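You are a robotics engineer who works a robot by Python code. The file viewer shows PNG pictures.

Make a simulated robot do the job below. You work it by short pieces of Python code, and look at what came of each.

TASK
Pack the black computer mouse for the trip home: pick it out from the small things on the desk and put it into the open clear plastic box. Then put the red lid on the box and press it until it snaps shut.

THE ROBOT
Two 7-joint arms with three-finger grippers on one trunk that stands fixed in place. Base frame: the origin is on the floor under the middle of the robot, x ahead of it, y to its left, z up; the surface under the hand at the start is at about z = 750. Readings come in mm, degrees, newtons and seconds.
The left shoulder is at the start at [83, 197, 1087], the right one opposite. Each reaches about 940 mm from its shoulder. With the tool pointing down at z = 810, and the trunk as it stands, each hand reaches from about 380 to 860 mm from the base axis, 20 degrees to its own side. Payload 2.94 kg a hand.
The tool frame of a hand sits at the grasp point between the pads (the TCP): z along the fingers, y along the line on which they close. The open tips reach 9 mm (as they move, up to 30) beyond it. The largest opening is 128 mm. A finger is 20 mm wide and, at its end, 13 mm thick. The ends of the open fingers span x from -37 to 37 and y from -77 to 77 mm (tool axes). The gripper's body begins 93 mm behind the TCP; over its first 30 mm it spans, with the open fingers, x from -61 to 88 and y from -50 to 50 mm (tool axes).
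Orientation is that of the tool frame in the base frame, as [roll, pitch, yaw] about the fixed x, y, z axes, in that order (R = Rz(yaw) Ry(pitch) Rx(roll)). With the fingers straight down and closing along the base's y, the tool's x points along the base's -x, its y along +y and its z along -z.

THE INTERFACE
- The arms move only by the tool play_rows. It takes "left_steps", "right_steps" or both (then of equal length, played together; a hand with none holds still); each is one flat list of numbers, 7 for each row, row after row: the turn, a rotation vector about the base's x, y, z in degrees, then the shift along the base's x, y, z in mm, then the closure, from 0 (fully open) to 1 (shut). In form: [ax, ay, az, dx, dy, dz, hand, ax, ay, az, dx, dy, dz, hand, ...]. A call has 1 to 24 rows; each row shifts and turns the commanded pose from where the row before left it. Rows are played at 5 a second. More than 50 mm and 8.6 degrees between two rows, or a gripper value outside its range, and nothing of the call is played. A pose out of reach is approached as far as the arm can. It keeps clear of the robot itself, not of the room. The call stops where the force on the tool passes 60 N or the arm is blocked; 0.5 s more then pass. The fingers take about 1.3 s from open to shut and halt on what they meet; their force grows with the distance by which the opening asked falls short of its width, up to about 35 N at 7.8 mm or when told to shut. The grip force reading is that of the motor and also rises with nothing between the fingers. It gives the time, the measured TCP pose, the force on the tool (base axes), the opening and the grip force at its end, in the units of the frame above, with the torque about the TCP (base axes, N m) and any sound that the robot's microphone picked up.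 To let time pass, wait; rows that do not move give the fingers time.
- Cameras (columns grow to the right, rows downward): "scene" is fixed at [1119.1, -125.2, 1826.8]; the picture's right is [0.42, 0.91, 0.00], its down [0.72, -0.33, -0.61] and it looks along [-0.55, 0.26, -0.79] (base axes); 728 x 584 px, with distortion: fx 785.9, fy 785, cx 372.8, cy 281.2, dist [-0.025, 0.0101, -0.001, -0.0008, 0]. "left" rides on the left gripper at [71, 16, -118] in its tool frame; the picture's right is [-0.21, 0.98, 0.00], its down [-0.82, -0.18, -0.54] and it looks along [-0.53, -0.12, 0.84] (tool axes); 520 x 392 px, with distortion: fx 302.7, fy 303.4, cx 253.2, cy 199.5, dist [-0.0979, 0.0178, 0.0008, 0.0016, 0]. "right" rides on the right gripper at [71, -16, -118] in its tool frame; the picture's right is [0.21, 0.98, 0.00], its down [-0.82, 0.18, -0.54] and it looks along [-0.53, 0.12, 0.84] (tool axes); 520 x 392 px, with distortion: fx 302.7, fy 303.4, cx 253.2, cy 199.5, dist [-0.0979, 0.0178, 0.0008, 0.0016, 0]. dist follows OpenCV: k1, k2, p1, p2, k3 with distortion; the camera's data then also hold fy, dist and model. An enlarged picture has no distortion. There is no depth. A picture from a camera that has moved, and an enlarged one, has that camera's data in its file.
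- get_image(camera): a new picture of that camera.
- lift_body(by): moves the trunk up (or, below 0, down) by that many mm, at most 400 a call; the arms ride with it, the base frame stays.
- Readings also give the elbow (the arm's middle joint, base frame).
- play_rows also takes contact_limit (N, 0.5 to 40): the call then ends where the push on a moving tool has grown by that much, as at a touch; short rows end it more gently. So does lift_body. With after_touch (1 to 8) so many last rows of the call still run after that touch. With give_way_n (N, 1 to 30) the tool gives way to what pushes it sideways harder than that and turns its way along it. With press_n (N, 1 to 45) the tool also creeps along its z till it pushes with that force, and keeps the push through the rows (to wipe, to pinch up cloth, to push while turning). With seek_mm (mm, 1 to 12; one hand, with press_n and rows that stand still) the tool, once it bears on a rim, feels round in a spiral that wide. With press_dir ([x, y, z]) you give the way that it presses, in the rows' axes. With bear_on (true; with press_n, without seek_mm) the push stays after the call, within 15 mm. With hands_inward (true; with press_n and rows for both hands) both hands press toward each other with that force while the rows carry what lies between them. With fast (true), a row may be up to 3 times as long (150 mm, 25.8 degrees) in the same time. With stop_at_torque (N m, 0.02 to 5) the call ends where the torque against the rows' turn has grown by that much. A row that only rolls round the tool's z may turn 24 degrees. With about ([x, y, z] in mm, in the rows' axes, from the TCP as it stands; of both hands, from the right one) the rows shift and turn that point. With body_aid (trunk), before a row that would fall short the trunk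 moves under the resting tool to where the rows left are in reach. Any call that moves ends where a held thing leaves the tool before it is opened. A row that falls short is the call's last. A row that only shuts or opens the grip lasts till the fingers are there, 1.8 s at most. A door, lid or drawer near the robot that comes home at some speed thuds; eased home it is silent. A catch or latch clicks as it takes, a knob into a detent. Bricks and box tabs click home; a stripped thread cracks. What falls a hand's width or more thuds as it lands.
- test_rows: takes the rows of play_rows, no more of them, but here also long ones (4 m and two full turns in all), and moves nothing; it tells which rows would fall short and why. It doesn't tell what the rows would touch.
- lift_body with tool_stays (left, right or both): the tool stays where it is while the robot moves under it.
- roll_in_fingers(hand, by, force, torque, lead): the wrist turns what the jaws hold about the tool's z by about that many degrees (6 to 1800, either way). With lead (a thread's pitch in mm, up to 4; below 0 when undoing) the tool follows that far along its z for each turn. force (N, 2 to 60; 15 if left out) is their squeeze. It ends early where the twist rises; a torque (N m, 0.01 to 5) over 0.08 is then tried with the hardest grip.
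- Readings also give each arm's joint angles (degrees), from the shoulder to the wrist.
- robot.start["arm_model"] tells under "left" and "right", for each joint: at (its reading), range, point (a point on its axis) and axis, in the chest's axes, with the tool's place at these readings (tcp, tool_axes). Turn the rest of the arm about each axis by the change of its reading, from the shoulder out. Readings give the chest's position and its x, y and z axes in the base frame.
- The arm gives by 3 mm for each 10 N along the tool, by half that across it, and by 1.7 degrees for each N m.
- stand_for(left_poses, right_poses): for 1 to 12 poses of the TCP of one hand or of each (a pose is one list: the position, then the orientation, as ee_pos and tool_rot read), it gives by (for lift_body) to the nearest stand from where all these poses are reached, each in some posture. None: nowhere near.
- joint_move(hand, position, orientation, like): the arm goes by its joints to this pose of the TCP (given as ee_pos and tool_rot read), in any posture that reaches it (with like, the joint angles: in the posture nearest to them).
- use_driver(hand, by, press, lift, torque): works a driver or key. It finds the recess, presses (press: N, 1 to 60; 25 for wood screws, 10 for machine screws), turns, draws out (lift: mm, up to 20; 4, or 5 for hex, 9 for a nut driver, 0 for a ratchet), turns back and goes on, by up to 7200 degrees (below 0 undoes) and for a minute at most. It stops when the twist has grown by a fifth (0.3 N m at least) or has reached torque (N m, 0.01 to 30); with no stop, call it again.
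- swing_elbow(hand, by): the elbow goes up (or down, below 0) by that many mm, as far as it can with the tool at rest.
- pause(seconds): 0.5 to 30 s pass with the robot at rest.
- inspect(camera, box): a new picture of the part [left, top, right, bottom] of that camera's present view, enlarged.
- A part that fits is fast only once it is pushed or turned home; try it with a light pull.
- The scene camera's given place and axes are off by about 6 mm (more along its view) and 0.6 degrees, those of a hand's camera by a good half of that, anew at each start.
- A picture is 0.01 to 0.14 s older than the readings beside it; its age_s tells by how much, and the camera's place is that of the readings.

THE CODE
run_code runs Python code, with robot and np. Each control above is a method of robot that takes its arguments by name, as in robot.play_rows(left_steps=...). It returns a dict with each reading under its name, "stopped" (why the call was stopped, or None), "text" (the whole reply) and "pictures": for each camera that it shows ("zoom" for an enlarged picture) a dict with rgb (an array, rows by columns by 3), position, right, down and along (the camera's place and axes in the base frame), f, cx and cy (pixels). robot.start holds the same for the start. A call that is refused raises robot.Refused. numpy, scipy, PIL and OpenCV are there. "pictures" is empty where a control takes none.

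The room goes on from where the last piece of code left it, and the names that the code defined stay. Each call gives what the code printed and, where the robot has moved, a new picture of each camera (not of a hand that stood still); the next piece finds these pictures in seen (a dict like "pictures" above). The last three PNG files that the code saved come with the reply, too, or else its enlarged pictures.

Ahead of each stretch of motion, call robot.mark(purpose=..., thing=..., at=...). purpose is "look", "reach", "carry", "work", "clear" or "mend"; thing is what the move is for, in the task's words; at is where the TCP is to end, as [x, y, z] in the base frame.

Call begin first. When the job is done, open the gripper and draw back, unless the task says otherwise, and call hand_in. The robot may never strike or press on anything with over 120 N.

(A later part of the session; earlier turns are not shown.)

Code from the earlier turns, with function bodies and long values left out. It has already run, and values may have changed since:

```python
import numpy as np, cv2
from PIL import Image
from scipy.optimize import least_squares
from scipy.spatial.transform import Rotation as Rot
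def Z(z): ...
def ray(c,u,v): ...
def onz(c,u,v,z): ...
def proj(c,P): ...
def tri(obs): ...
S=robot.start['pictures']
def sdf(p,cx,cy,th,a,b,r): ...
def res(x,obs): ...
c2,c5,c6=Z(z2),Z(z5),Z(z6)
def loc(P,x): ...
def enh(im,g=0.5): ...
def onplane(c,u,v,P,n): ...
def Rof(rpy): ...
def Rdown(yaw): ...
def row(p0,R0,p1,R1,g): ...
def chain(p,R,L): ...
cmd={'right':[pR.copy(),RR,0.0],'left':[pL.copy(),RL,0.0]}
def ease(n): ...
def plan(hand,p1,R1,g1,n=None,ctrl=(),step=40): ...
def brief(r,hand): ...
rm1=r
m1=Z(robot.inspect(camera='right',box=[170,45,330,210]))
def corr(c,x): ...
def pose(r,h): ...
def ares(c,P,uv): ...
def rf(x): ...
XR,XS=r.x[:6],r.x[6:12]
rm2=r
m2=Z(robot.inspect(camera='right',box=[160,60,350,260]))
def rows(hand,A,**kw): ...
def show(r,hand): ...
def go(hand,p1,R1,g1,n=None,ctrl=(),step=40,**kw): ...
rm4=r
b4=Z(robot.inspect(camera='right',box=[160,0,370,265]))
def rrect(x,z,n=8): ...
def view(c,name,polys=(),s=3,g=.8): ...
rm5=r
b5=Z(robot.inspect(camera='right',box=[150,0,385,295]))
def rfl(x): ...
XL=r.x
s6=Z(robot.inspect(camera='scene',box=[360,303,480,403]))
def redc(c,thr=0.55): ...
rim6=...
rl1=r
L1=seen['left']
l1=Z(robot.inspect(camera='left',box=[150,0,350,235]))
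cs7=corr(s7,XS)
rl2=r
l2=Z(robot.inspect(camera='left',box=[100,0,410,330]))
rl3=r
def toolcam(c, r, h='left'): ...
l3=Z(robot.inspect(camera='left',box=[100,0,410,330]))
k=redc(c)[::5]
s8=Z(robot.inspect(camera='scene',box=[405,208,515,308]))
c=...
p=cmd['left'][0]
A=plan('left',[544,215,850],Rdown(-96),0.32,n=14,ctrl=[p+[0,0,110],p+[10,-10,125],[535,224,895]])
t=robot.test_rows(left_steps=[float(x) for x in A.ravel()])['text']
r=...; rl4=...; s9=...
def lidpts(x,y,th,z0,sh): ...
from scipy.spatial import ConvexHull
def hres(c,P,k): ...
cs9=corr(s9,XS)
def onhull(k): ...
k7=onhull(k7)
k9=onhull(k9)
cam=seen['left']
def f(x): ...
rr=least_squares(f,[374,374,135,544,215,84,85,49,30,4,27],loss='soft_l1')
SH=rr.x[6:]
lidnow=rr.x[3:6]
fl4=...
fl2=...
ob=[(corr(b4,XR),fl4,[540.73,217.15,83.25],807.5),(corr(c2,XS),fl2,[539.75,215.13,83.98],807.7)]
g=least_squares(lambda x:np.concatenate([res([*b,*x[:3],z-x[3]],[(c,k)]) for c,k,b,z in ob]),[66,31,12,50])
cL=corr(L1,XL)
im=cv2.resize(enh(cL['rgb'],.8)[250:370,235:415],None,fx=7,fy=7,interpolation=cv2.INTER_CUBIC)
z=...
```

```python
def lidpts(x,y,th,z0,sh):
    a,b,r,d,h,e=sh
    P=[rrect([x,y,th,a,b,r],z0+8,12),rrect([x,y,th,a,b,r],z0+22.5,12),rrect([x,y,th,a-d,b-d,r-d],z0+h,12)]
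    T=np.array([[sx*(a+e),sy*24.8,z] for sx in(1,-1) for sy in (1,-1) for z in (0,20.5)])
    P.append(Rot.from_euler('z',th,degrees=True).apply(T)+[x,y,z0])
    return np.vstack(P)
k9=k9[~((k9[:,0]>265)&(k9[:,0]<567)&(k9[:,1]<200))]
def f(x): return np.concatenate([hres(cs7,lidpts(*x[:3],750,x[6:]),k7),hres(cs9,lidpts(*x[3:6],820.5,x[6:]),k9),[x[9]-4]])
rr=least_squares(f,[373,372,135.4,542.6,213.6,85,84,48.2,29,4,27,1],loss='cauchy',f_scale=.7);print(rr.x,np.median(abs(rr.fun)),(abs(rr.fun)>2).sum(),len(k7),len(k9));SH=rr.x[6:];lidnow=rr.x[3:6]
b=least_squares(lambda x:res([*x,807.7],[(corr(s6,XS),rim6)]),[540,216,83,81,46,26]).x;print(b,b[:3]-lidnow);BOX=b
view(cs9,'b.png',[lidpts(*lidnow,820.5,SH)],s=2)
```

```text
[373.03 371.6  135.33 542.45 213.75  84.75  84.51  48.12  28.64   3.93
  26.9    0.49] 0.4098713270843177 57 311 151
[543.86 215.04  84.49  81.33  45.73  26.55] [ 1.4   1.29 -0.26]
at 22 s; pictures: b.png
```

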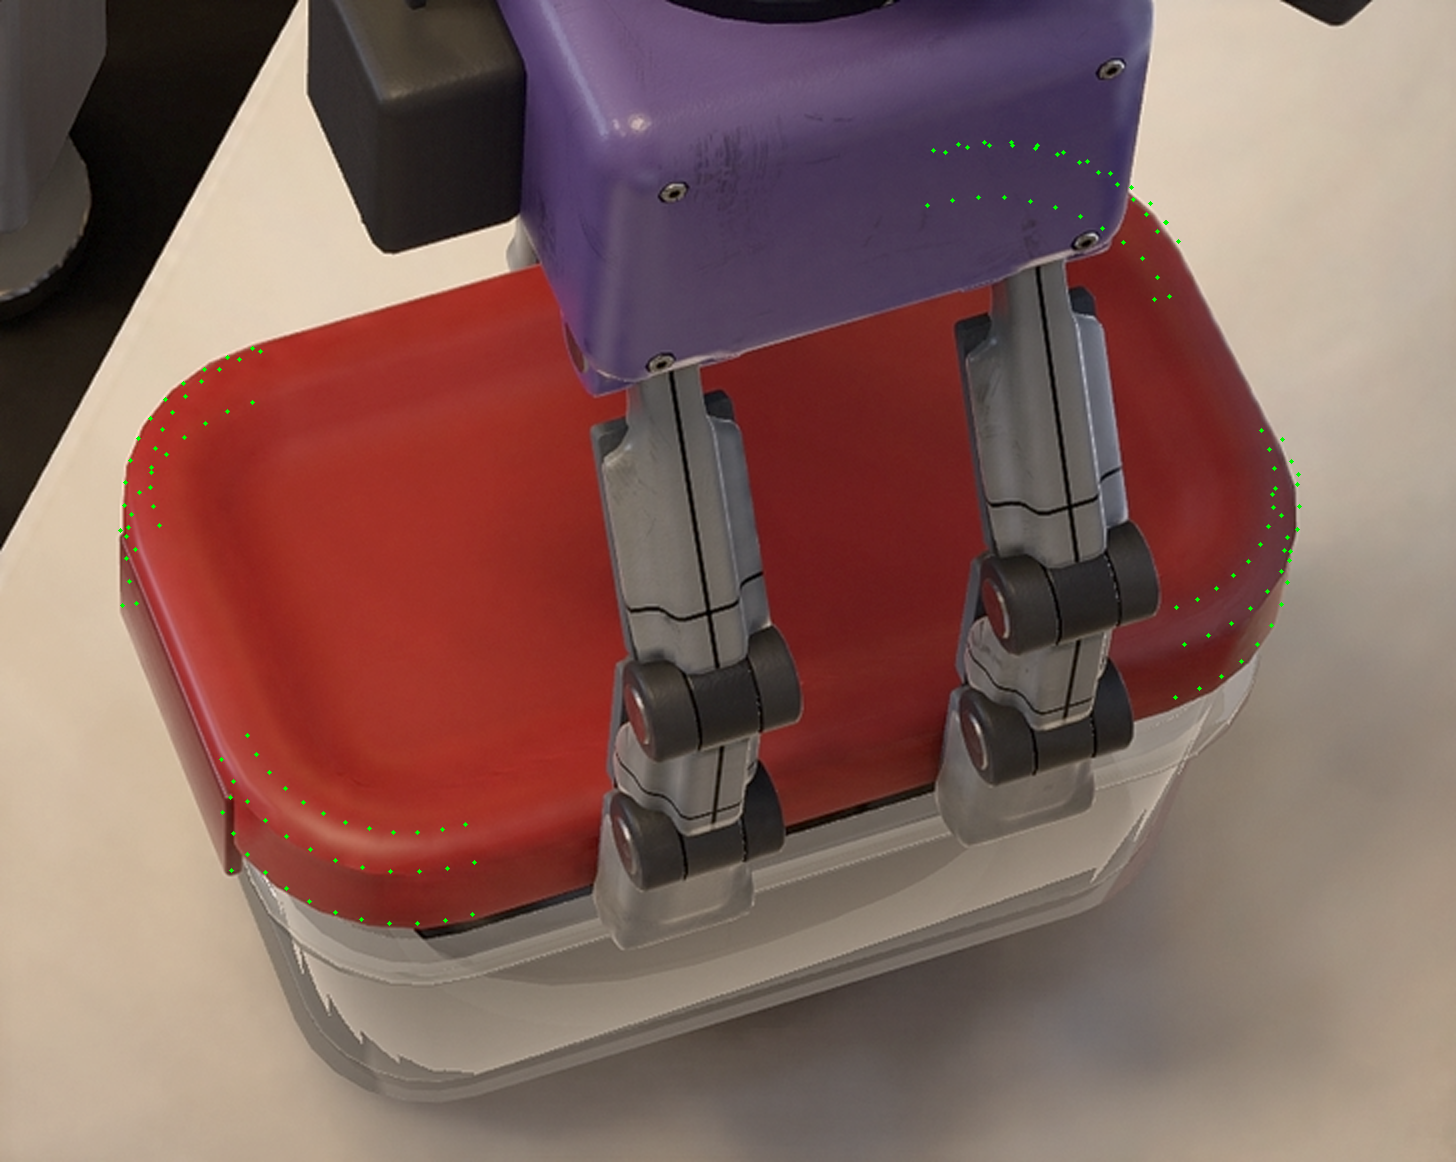

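```python
r=rows('left',[[0,0,-.15,.7,.8,-4,.32],[0,0,-.1,.6,.7,-4,.32]]+[[0,0,0,0,0,-2,.32]]*15,contact_limit=5)
rl5=r
s10=Z(robot.inspect(camera='scene',box=[355,285,490,400]))
view(s10,'b.png',s=2)
```

```text
stopped: stopped in row 11 (left hand): the force on the tool changed by as much as was asked; the commanded pose now lies on the row's line, as far along as the tool got
time: 24.9
left_ee_pos: [546.4, 215.4, 829.5]
left_tool_rot: [-179.9, 0.0, 83.6]
left_ft_force: [0.4, 0.2, 1.2]
left_moment: [0.02, -0.01, -0.02]
left_gripper_width: 97.7
left_finger_force: 33.6
left_joint angles: [-44.7, 136.0, 71.5, 107.5, 101.3, -68.9, -43.7]
left_elbow: [329.8, 449.6, 1183.8]
left joints allow a turn about the tool's z of: [130.0, -220.0]
stopped in row 11 (left hand): the force on the tool changed by as much as was asked; the commanded pose now lies on the row's line, as far along as the tool got
at 25 s; pictures: scene, left, b.png
```

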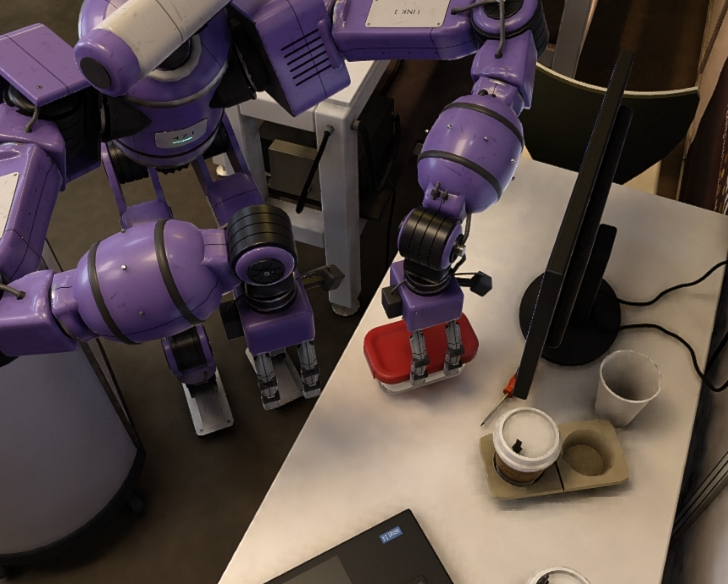

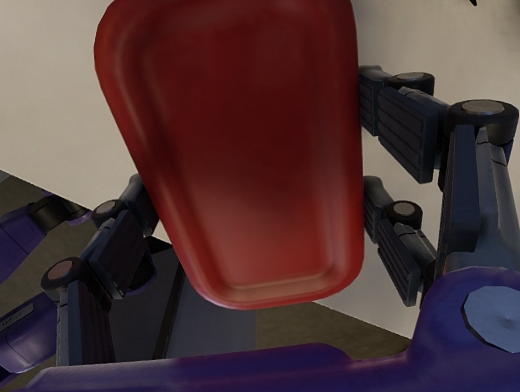

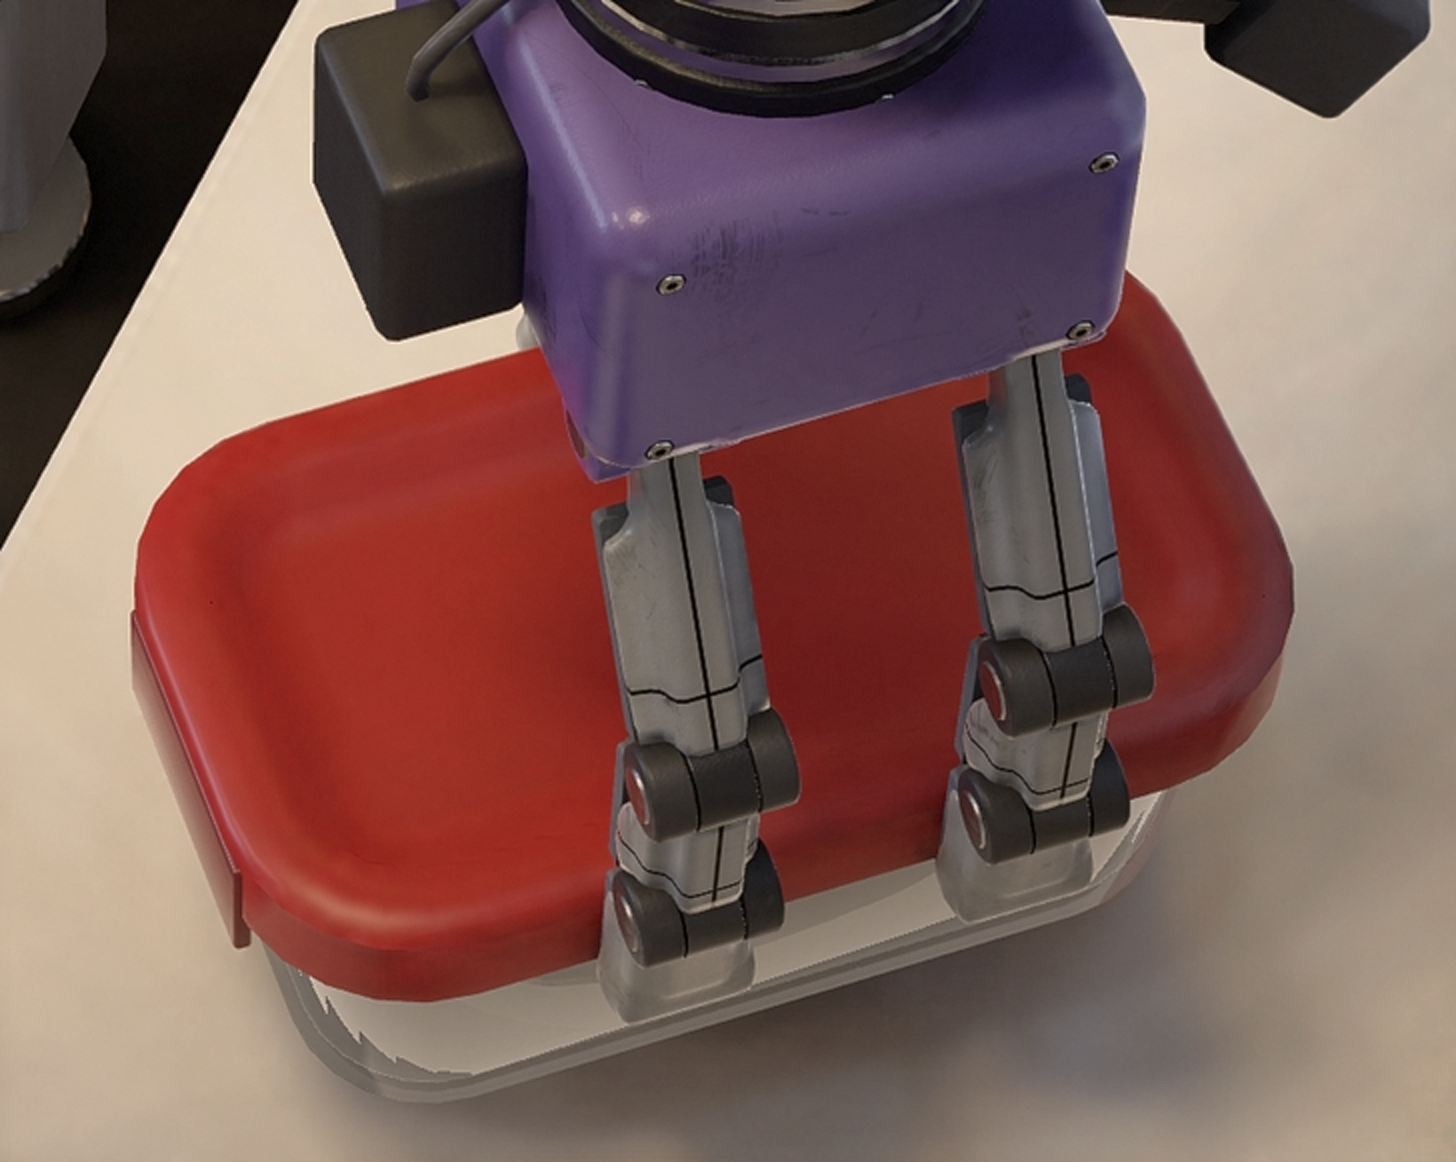

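```python
def fitlid(s,z0,excl=True):
    c=corr(s,XS);k=onhull(redc(c)[::3])
    if excl: k=k[~((k[:,0]>265)&(k[:,0]<567)&(k[:,1]<260))]
    rr=least_squares(lambda x:hres(c,lidpts(*x,z0,SH),k),BOX[:3],loss='soft_l1',f_scale=.7)
    rr=least_squares(lambda x:hres(c,lidpts(*x,z0,SH),k),rr.x,loss='cauchy',f_scale=.7)
    return rr.x,np.median(abs(rr.fun))
print('cam tcp',seen['left']['position']-Rof(rl5['left_tool_rot']).apply([71,16,-118]))
for z0 in (798,799.5,801):
    x,e=fitlid(s10,z0);print(z0,x,BOX[:3]-x,e)
```

```text
cam tcp [544.88 214.85 830.53]
798 [542.48 215.26  84.44] [ 1.38 -0.22  0.05] 0.7003344578427857
799.5 [543.37 214.84  84.55] [ 0.48  0.2  -0.06] 0.7090131775380542
801 [544.29 214.45  84.58] [-0.44  0.59 -0.1 ] 0.6740280082490244
at 25 s; pictures: none, as the robot has not moved
```

```python
robot.mark(purpose='work',thing='red lid',at=[545.3,216,820])
r=rows('left',[[0,0,0,0,0,0,.32]]*8,press_n=28)
rl6=r
s11=Z(robot.inspect(camera='scene',box=[355,285,490,400]))
view(s11,'b.png',s=2)
for z0 in (786,790,794,798):
    x,e=fitlid(s11,z0);print(z0,x,BOX[:3]-x,e)
```

```text
stopped: None
time: 26.7
left_ee_pos: [546.7, 214.2, 827.7]
left_tool_rot: [-179.6, -0.6, 83.6]
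left_ft_force: [-3.0, 3.0, 26.0]
left_mean force: [-2.04, 2.92, 22.93]
left_moment: [0.34, 0.48, 0.0]
left_gripper_width: 97.7
left_finger_force: 33.3
left_joint angles: [-44.7, 136.8, 71.1, 106.7, 101.7, -69.1, -43.9]
left_elbow: [335.1, 445.4, 1180.8]
left joints allow a turn about the tool's z of: [130.0, -220.0]
786 [534.4  217.07  88.2 ] [ 9.46 -2.03 -3.72] 2.3759070220344256
790 [536.98 216.17  87.69] [ 6.87 -1.13 -3.2 ] 2.096492719506273
794 [539.61 215.25  87.1 ] [ 4.25 -0.21 -2.62] 1.788958362181603
798 [542.25 214.31  86.5 ] [ 1.61  0.73 -2.01] 1.429771289628576
at 27 s; pictures: scene, b.png
```

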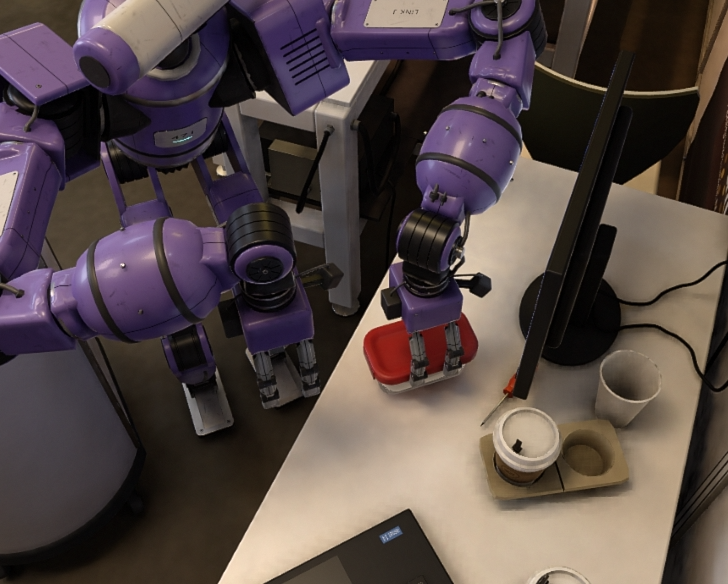

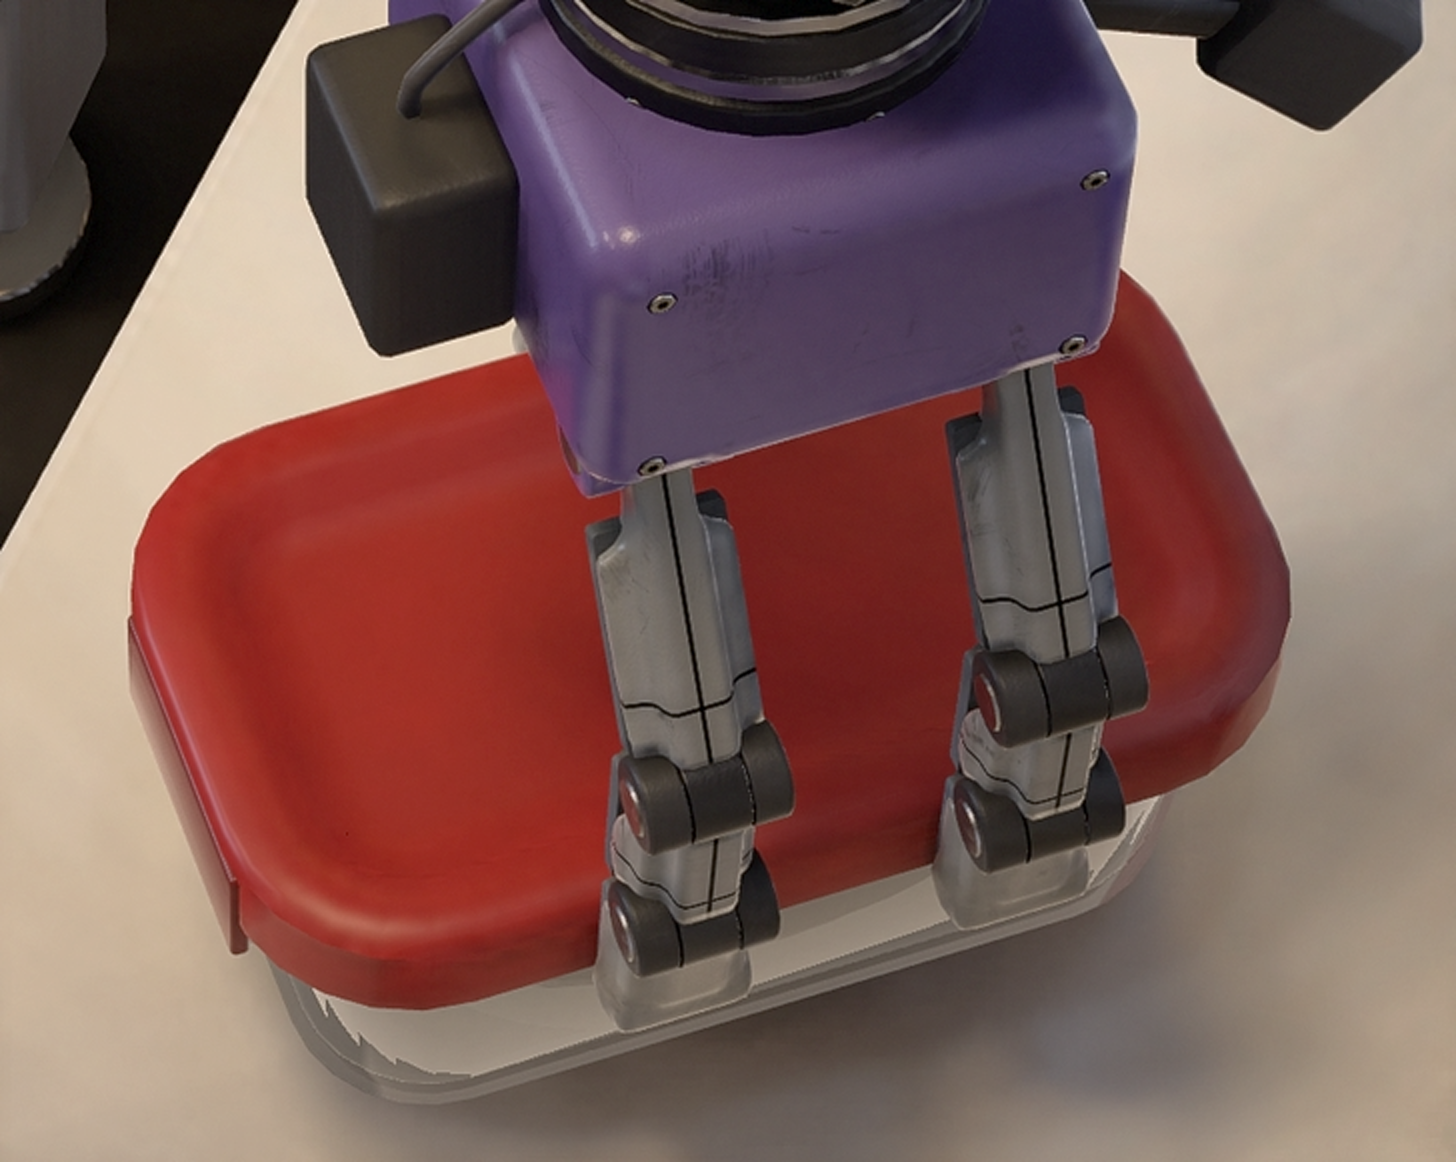

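```python
r=rows('left',[[0,0,0,-.5,.4,0,.32]]*2+[[0,0,0,0,0,0,.32]]*8,press_n=42)
rl7=r
s12=Z(robot.inspect(camera='scene',box=[355,285,490,400]))
view(s12,'b.png',s=2)
Image.fromarray(robot.get_image(camera='left')['pictures']['left']['rgb']).save('a.png')
```

```text
stopped: None
time: 29.1
left_ee_pos: [545.5, 214.2, 788.3]
left_tool_rot: [179.8, 0.0, 83.5]
left_ft_force: [-3.2, 1.2, 24.4]
left_mean force: [-0.36, 0.34, 21.73]
left_moment: [0.08, 0.11, -0.06]
left_gripper_width: 95.9
left_finger_force: 26.2
left_joint angles: [-47.9, 138.4, 68.5, 106.6, 98.6, -63.2, -42.8]
left_elbow: [341.3, 440.9, 1171.0]
left joints allow a turn about the tool's z of: [130.0, -220.0]
heard: snap
at 29 s; pictures: scene, left, b.png, a.png
```

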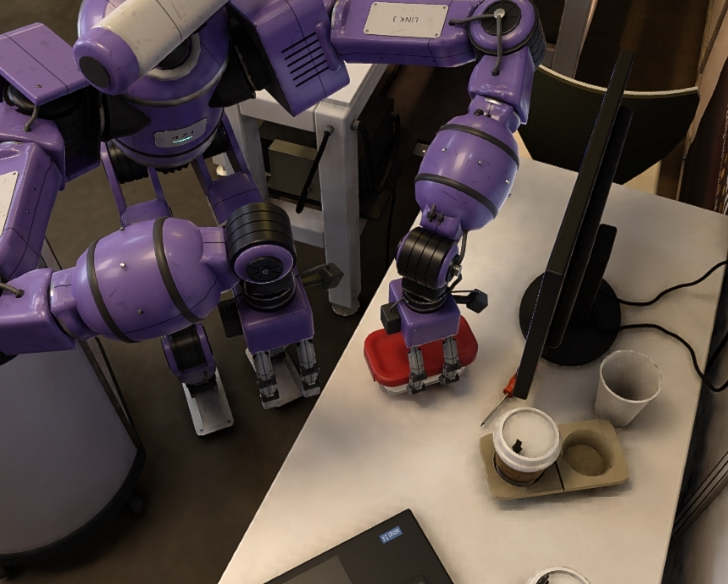

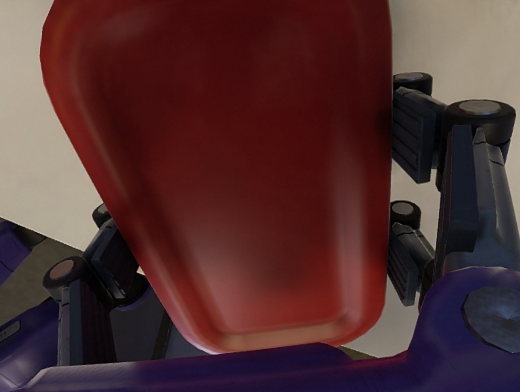

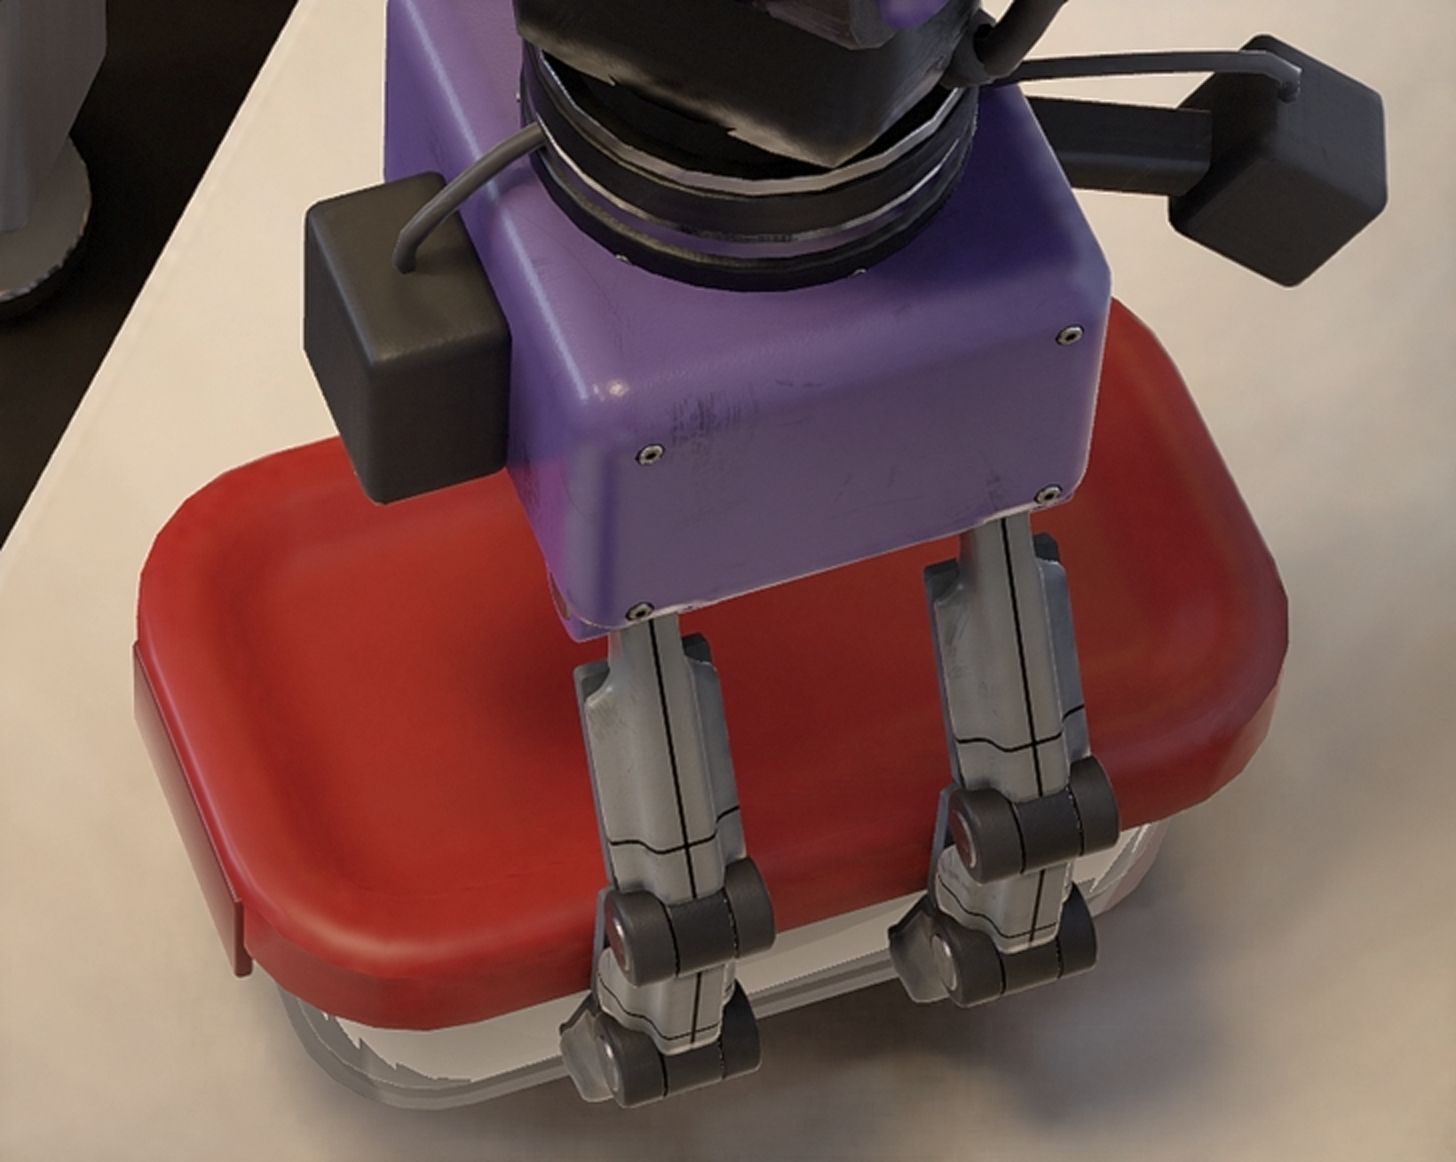

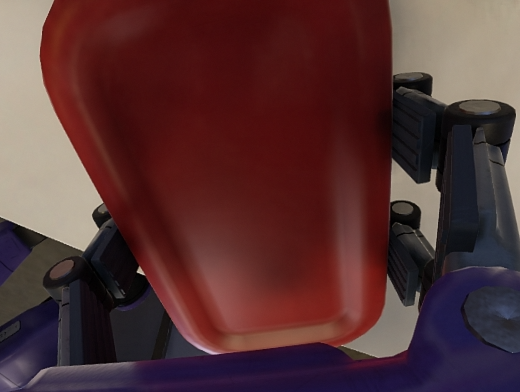

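```python
for z0 in (789,790.5,792,793.5):
    x,e=fitlid(s12,z0);print(z0,x,BOX[:3]-x,e)
for s,z0 in ((s10,799.5),(s12,791.5)):
    c=corr(s,XS);k=onhull(redc(c)[::2]);k=k[~((k[:,0]>160)&(k[:,0]<567)&(k[:,1]<260))]
    def f(x):
        P=lidpts(543.4,214.9,84.5,x[0],SH);C=np.array([543.4,214.9,x[0]+15])
        return hres(c,Rot.from_rotvec(np.radians([x[1],0,0])).apply(P-C)+C+[0,x[2],0],k)
    rr=least_squares(f,[z0,0,0],loss='cauchy',f_scale=.7);print('z, tilt, dy',rr.x,np.median(abs(rr.fun)))
s13=Z(robot.inspect(camera='scene',box=[370,350,470,410]))
view(s13,'b.png',s=2)
print(rl7['text'])
```

```text
789 [543.44 215.29  83.42] [ 0.41 -0.25  1.07] 0.7989770853173468
790.5 [544.09 215.01  83.7 ] [-0.23  0.03  0.79] 0.6722541610442363
792 [544.87 214.7   83.78] [-1.01  0.34  0.7 ] 0.5691573623028034
793.5 [545.61 214.4   83.93] [-1.75  0.64  0.56] 0.4767779350211754
z, tilt, dy [798.07  -0.76  -0.06] 0.6547580232708015
z, tilt, dy [790.17  -0.21   0.23] 0.6373494132045607
time: 29.1
left_ee_pos: [545.5, 214.2, 788.3]
left_tool_rot: [179.8, 0.0, 83.5]
left_ft_force: [-3.2, 1.2, 24.4]
left_mean force: [-0.36, 0.34, 21.73]
left_moment: [0.08, 0.11, -0.06]
left_gripper_width: 95.9
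left_finger_force: 26.2
left_joint angles: [-47.9, 138.4, 68.5, 106.6, 98.6, -63.2, -42.8]
left_elbow: [341.3, 440.9, 1171.0]
right_ee_pos: [572.1, -8.7, 953.8]
right_tool_rot: [179.9, 0.1, 83.6]
right_ft_force: [-0.1, -0.7, -1.0]
right_mean force: [0.04, 0.22, -0.02]
right_moment: [-0.01, -0.02, -0.03]
right_gripper_width: 67.0
right_finger_force: 0.1
right_joint angles: [118.2, 51.8, -59.1, 101.3, -85.7, 104.3, -7.0]
right_elbow: [466.6, -320.6, 1105.8]
left joints allow a turn about the tool's z of: [130.0, -220.0]
trunk travel left (down, up): [-288.0, 259.0]
chest position: [72.7, 0.2, 1087.0]
chest axes: [[0.8191, 0.0003, -0.5737], [0.0, 1.0, 0.0004], [0.5737, -0.0003, 0.8191]]
heard: snap
at 29 s; pictures: b.png
```

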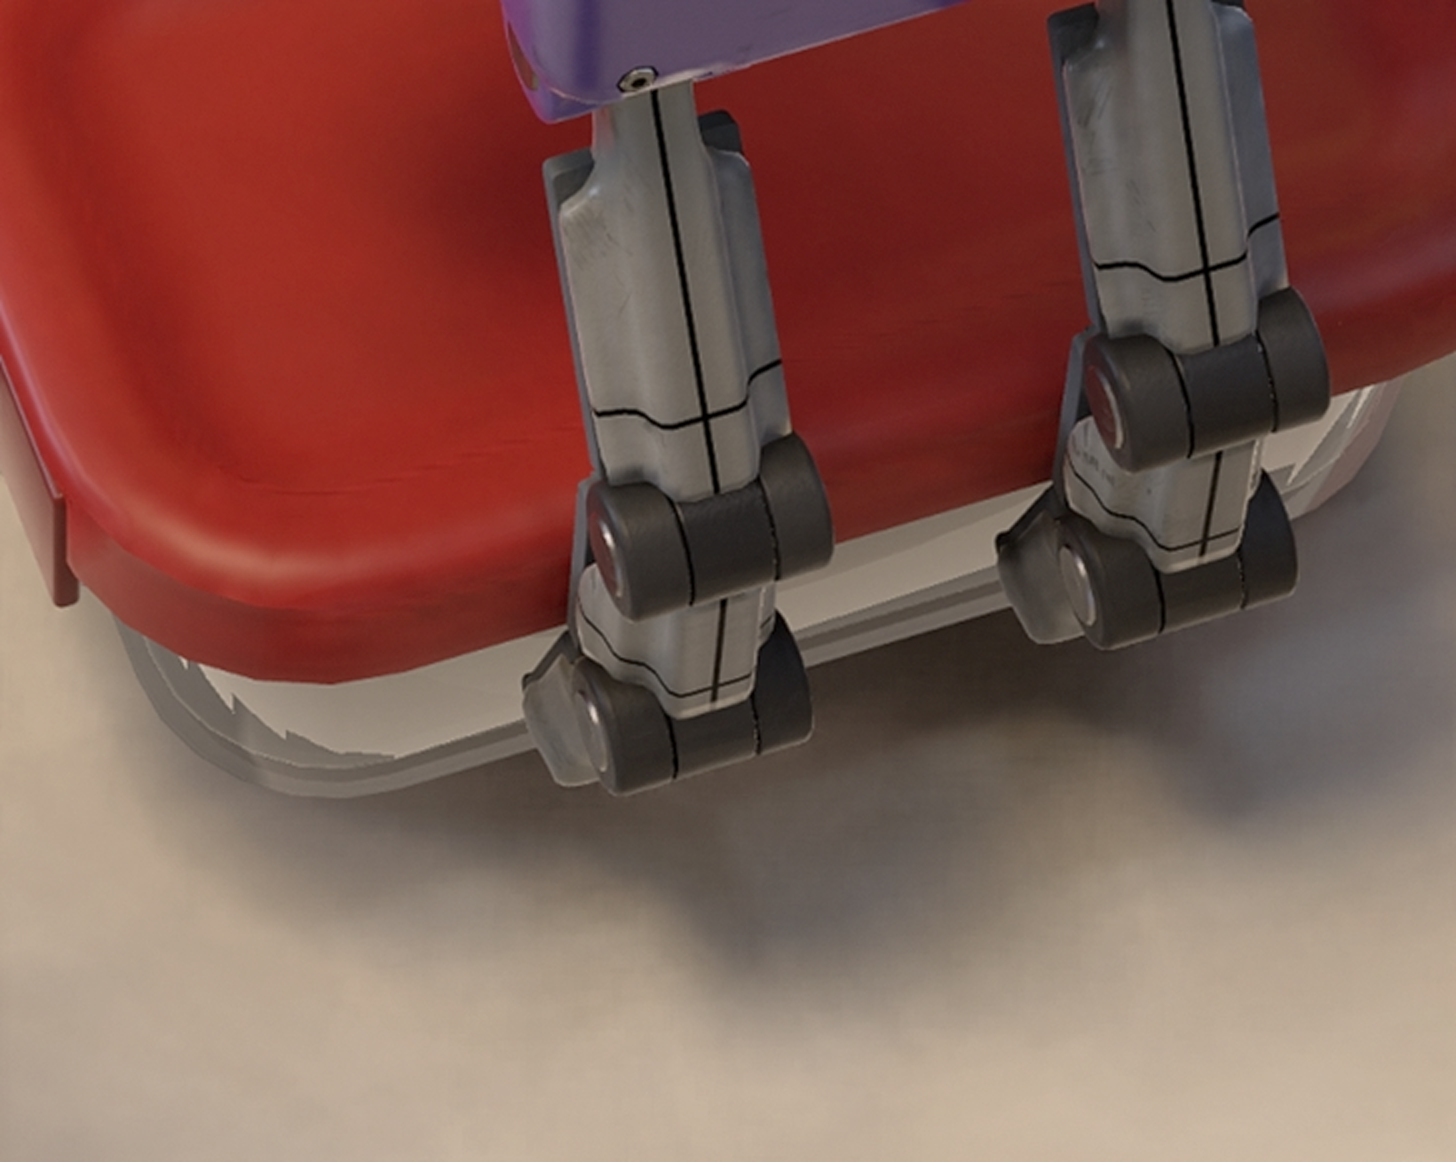

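```python
robot.mark(purpose='work',thing='red lid',at=[545,215,827])
r=rows('left',[[0,0,0,0,0,0,.12],[0,0,0,0,0,8,.12],[0,0,0,0,0,16,.12],[0,0,0,0,0,10,.12]])
s14=Z(robot.inspect(camera='scene',box=[355,285,490,400]))
view(s14,'b.png',s=2)
def lid_in_hand(r):
    l=Z(robot.inspect(camera='left',box=[100,0,410,330]))
    l=dict(l);p,R=pose(r,'left');l['position']=p+R.apply([71,16,-118])
    c=toolcam(corr(l,XL),r);k=redc(c)[::5]
    return least_squares(lambda x:res([x[0],x[1],x[2],84.94,48.33,30.2,x[3]],[(c,k)]),[0,0,0,-6],loss='soft_l1',f_scale=.5).x
print(lid_in_hand(r))
```

```text
stopped: None
time: 30.8
left_ee_pos: [544.0, 216.7, 811.3]
left_tool_rot: [179.8, 0.0, 83.5]
left_ft_force: [-0.7, -0.4, 0.1]
left_moment: [0.01, 0.03, 0.0]
left_gripper_width: 112.5
left_finger_force: 0.0
left_joint angles: [-44.9, 136.7, 68.7, 107.9, 100.2, -65.6, -43.1]
left_elbow: [333.8, 443.6, 1181.3]
left joints allow a turn about the tool's z of: [130.0, -220.0]
[ 1.8  -4.56  0.03  3.37]
at 31 s; pictures: scene, left, b.png
```

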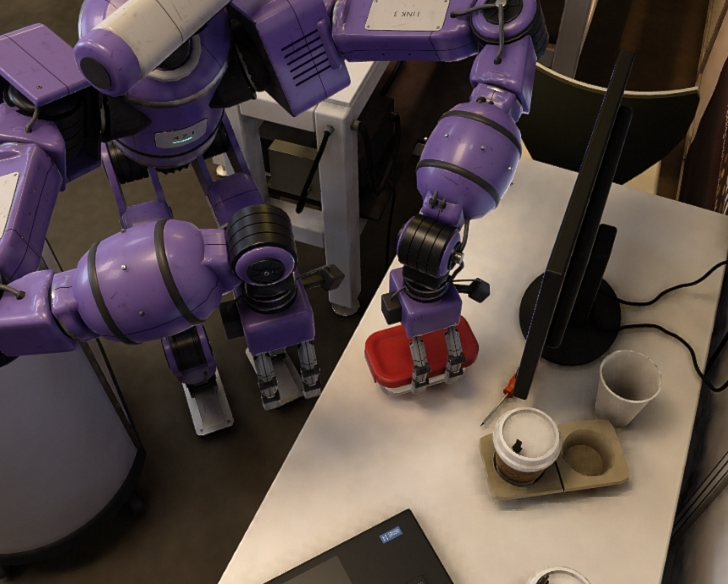

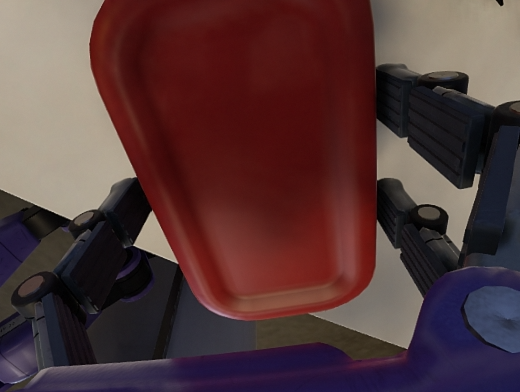

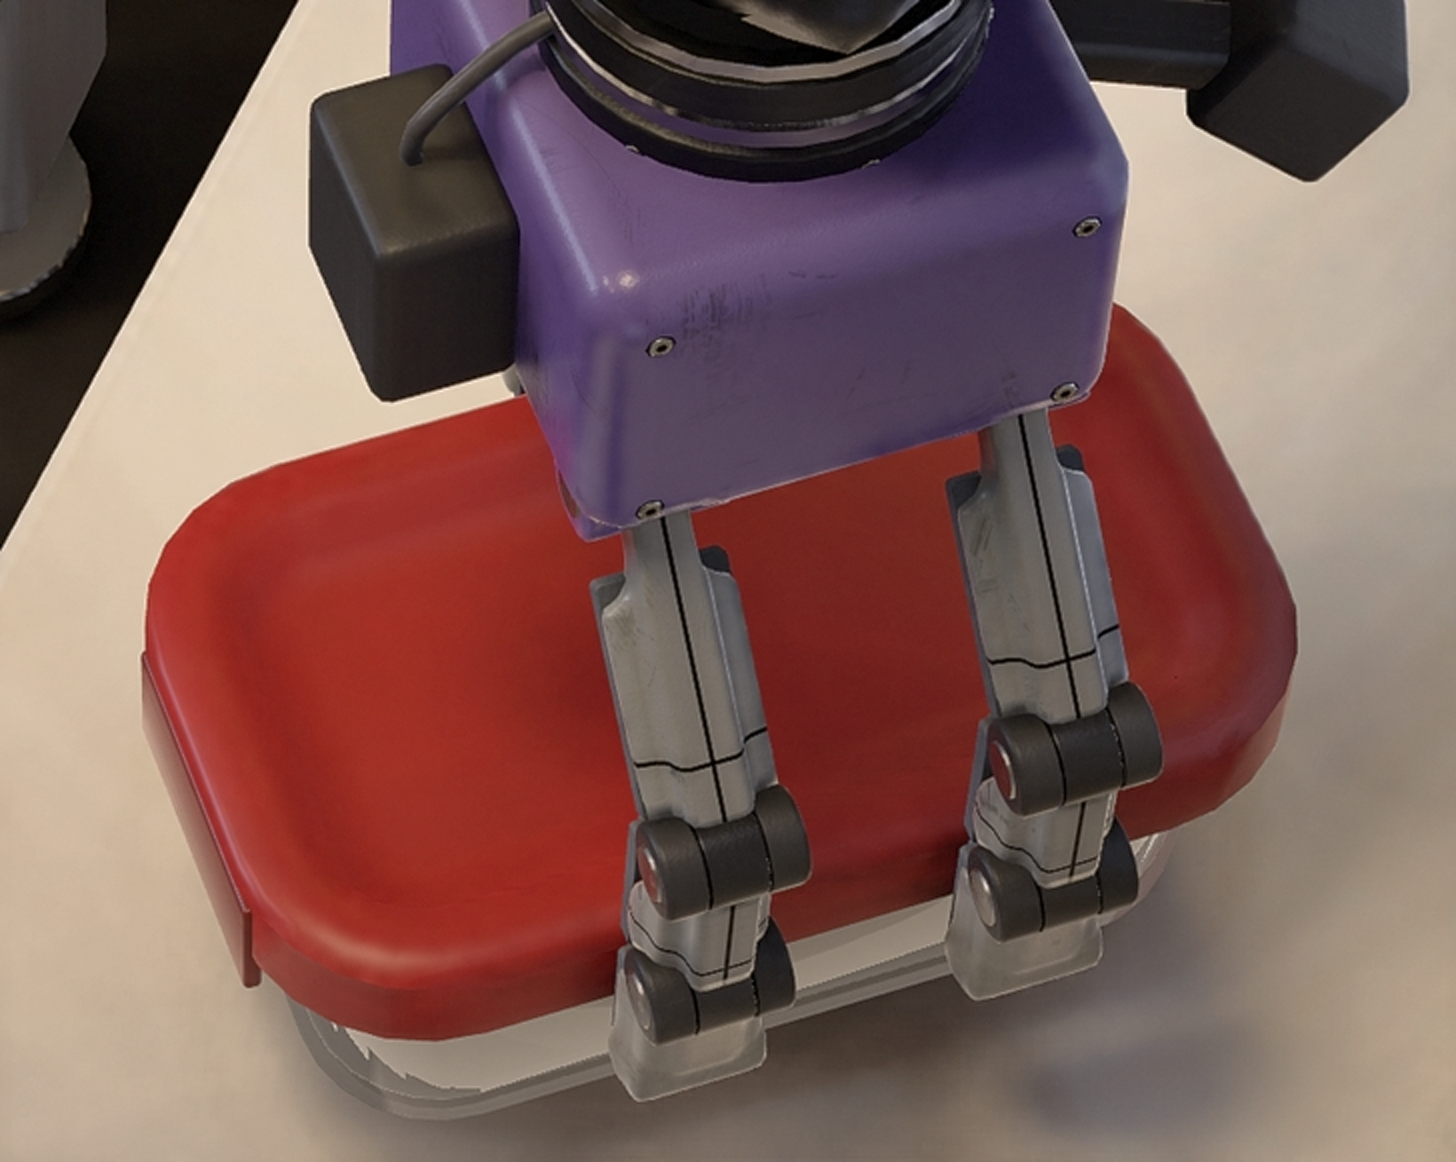

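```python
r=rows('left',[[0,0,0,1.5,0,8,.16],[0,0,0,0,0,0,.27],[0,0,0,0,0,0,.27],[0,0,0,0,0,3.5,.27],[0,0,0,0,0,3.5,.27],[0,0,0,0,0,0,.27],[0,0,0,0,0,0,.27],[0,0,0,0,0,0,.27]])
s15=Z(robot.inspect(camera='scene',box=[355,285,490,400]))
view(s15,'b.png',s=2)
print(lid_in_hand(r))
```

```text
stopped: None
time: 32.9
left_ee_pos: [548.4, 215.9, 824.3]
left_tool_rot: [179.7, 0.0, 83.5]
left_ft_force: [0.8, -0.3, -1.6]
left_mean force: [0.17, 0.3, -1.6]
left_moment: [-0.01, 0.0, 0.03]
left_gripper_width: 97.7
left_finger_force: 13.9
left_joint angles: [-43.5, 136.3, 69.1, 107.7, 101.4, -67.1, -43.6]
left_elbow: [332.4, 447.1, 1187.0]
left joints allow a turn about the tool's z of: [130.0, -220.0]
[ 2.11 -0.9  -0.   -4.6 ]
at 33 s; pictures: scene, left, b.png
```

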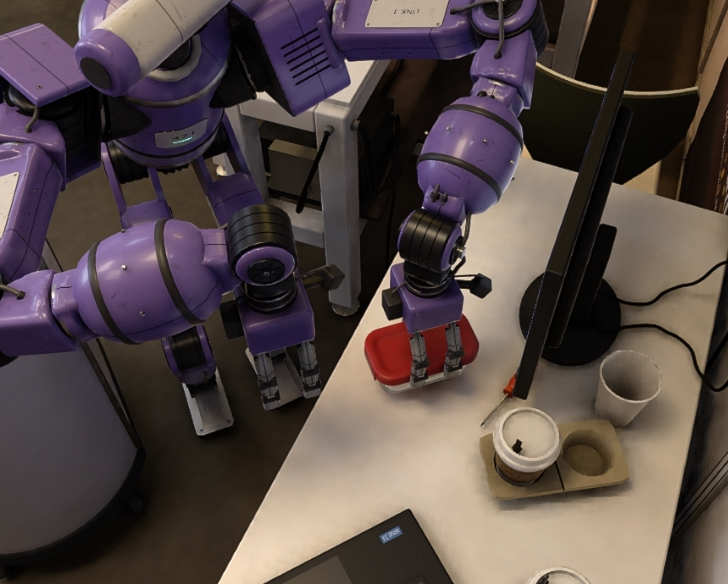

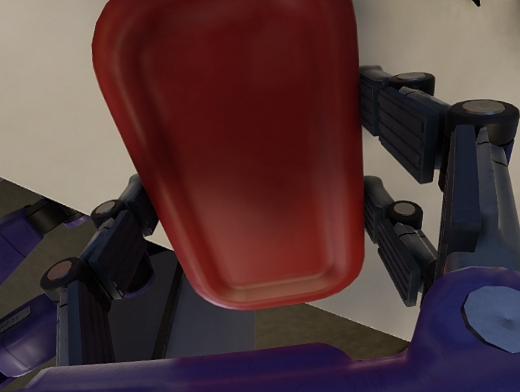

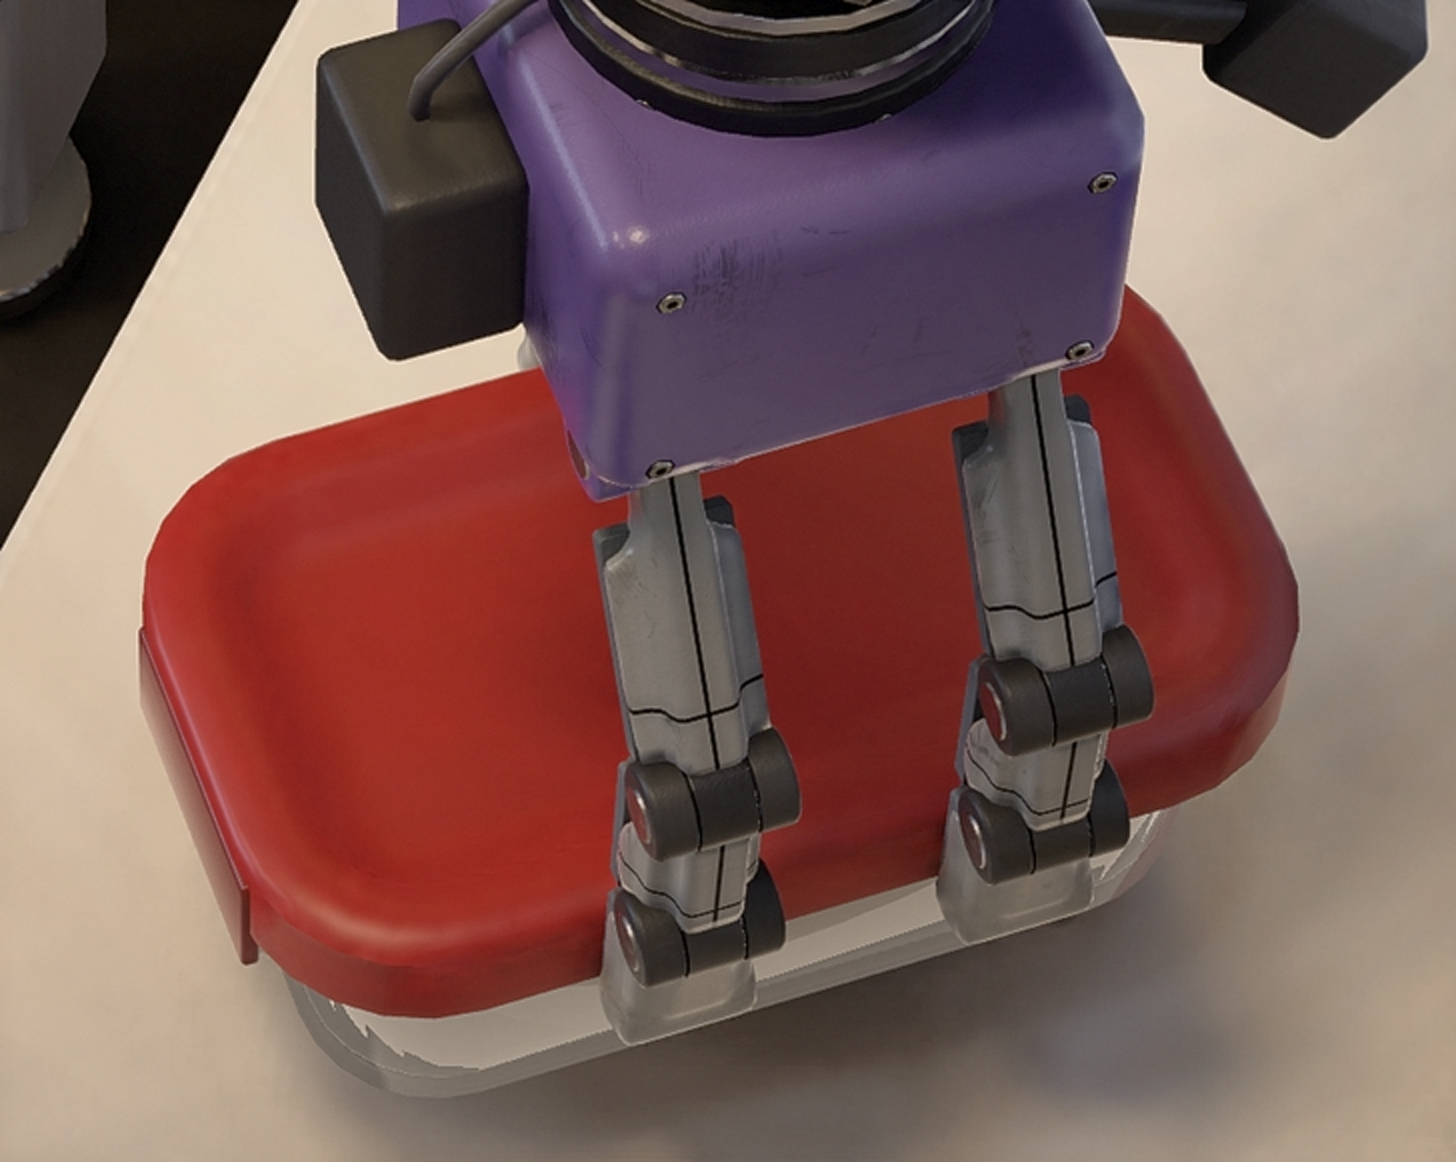

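```python
robot.mark(purpose='carry',thing='clear plastic box',at=[547,216,818])
r=rows('left',[[0,0,0,0,0,-3.5,.27],[0,0,0,0,0,-2.2,.27],[0,0,0,0,0,-1.3,.27]])
robot.mark(purpose='clear',thing='red lid',at=[440,290,960])
r=rows('left',[[0,0,0,0,0,0,.08]])
p=np.array(r['left_ee_pos']);cmd['left']=[p,Rof(r['left_tool_rot']),.08]
if not r['stopped'] and r['left_gripper_width']>110:
    r=go('left',[440,290,960],cmd['left'][1],0.0,n=8,ctrl=[p+[0,0,90],p+[-10,8,135]],step=45)
s16=Z(robot.inspect(camera='scene',box=[355,295,490,410]))
view(s16,'b.png',s=2)
a=robot.get_image(camera='scene')['pictures']['scene']['rgb']
Image.fromarray(np.hstack([S['scene']['rgb'][130:,300:],a[130:,300:]])).resize((1712,908)).save('a.png')
```

```text
stopped: None
time: 33.8
left_ee_pos: [548.5, 216.7, 818.6]
left_tool_rot: [179.7, 0.0, 83.5]
left_ft_force: [0.2, -0.4, -3.1]
left_moment: [-0.01, -0.01, -0.01]
left_gripper_width: 97.7
left_finger_force: 14.0
left_joint angles: [-44.0, 136.7, 68.8, 107.3, 101.1, -66.5, -43.8]
left_elbow: [335.1, 446.2, 1184.3]
left joints allow a turn about the tool's z of: [130.0, -220.0]
stopped: None
time: 34.6
left_ee_pos: [547.6, 216.4, 818.3]
left_tool_rot: [179.7, 0.0, 83.5]
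left_ft_force: [0.3, -0.2, 0.5]
left_mean force: [0.03, 0.28, -0.48]
left_moment: [0.0, 0.01, -0.02]
left_gripper_width: 117.7
left_finger_force: 0.2
left_joint angles: [-43.9, 136.5, 68.7, 107.5, 101.1, -66.4, -43.7]
left_elbow: [331.7, 444.8, 1183.3]
left joints allow a turn about the tool's z of: [130.0, -220.0]
stopped: None
time: 36.8
left_ee_pos: [437.0, 289.4, 961.1]
left_tool_rot: [179.9, -0.3, 83.6]
left_ft_force: [0.7, -0.5, -0.9]
left_moment: [-0.02, 0.02, -0.01]
left_gripper_width: 128.1
left_finger_force: 0.0
left_joint angles: [-26.7, 111.5, 75.4, 124.7, 109.2, -89.9, -46.1]
left_elbow: [201.3, 527.7, 1187.8]
left joints allow a turn about the tool's z of: [120.0, -210.0]
at 37 s; pictures: scene, left, b.png, a.png
```

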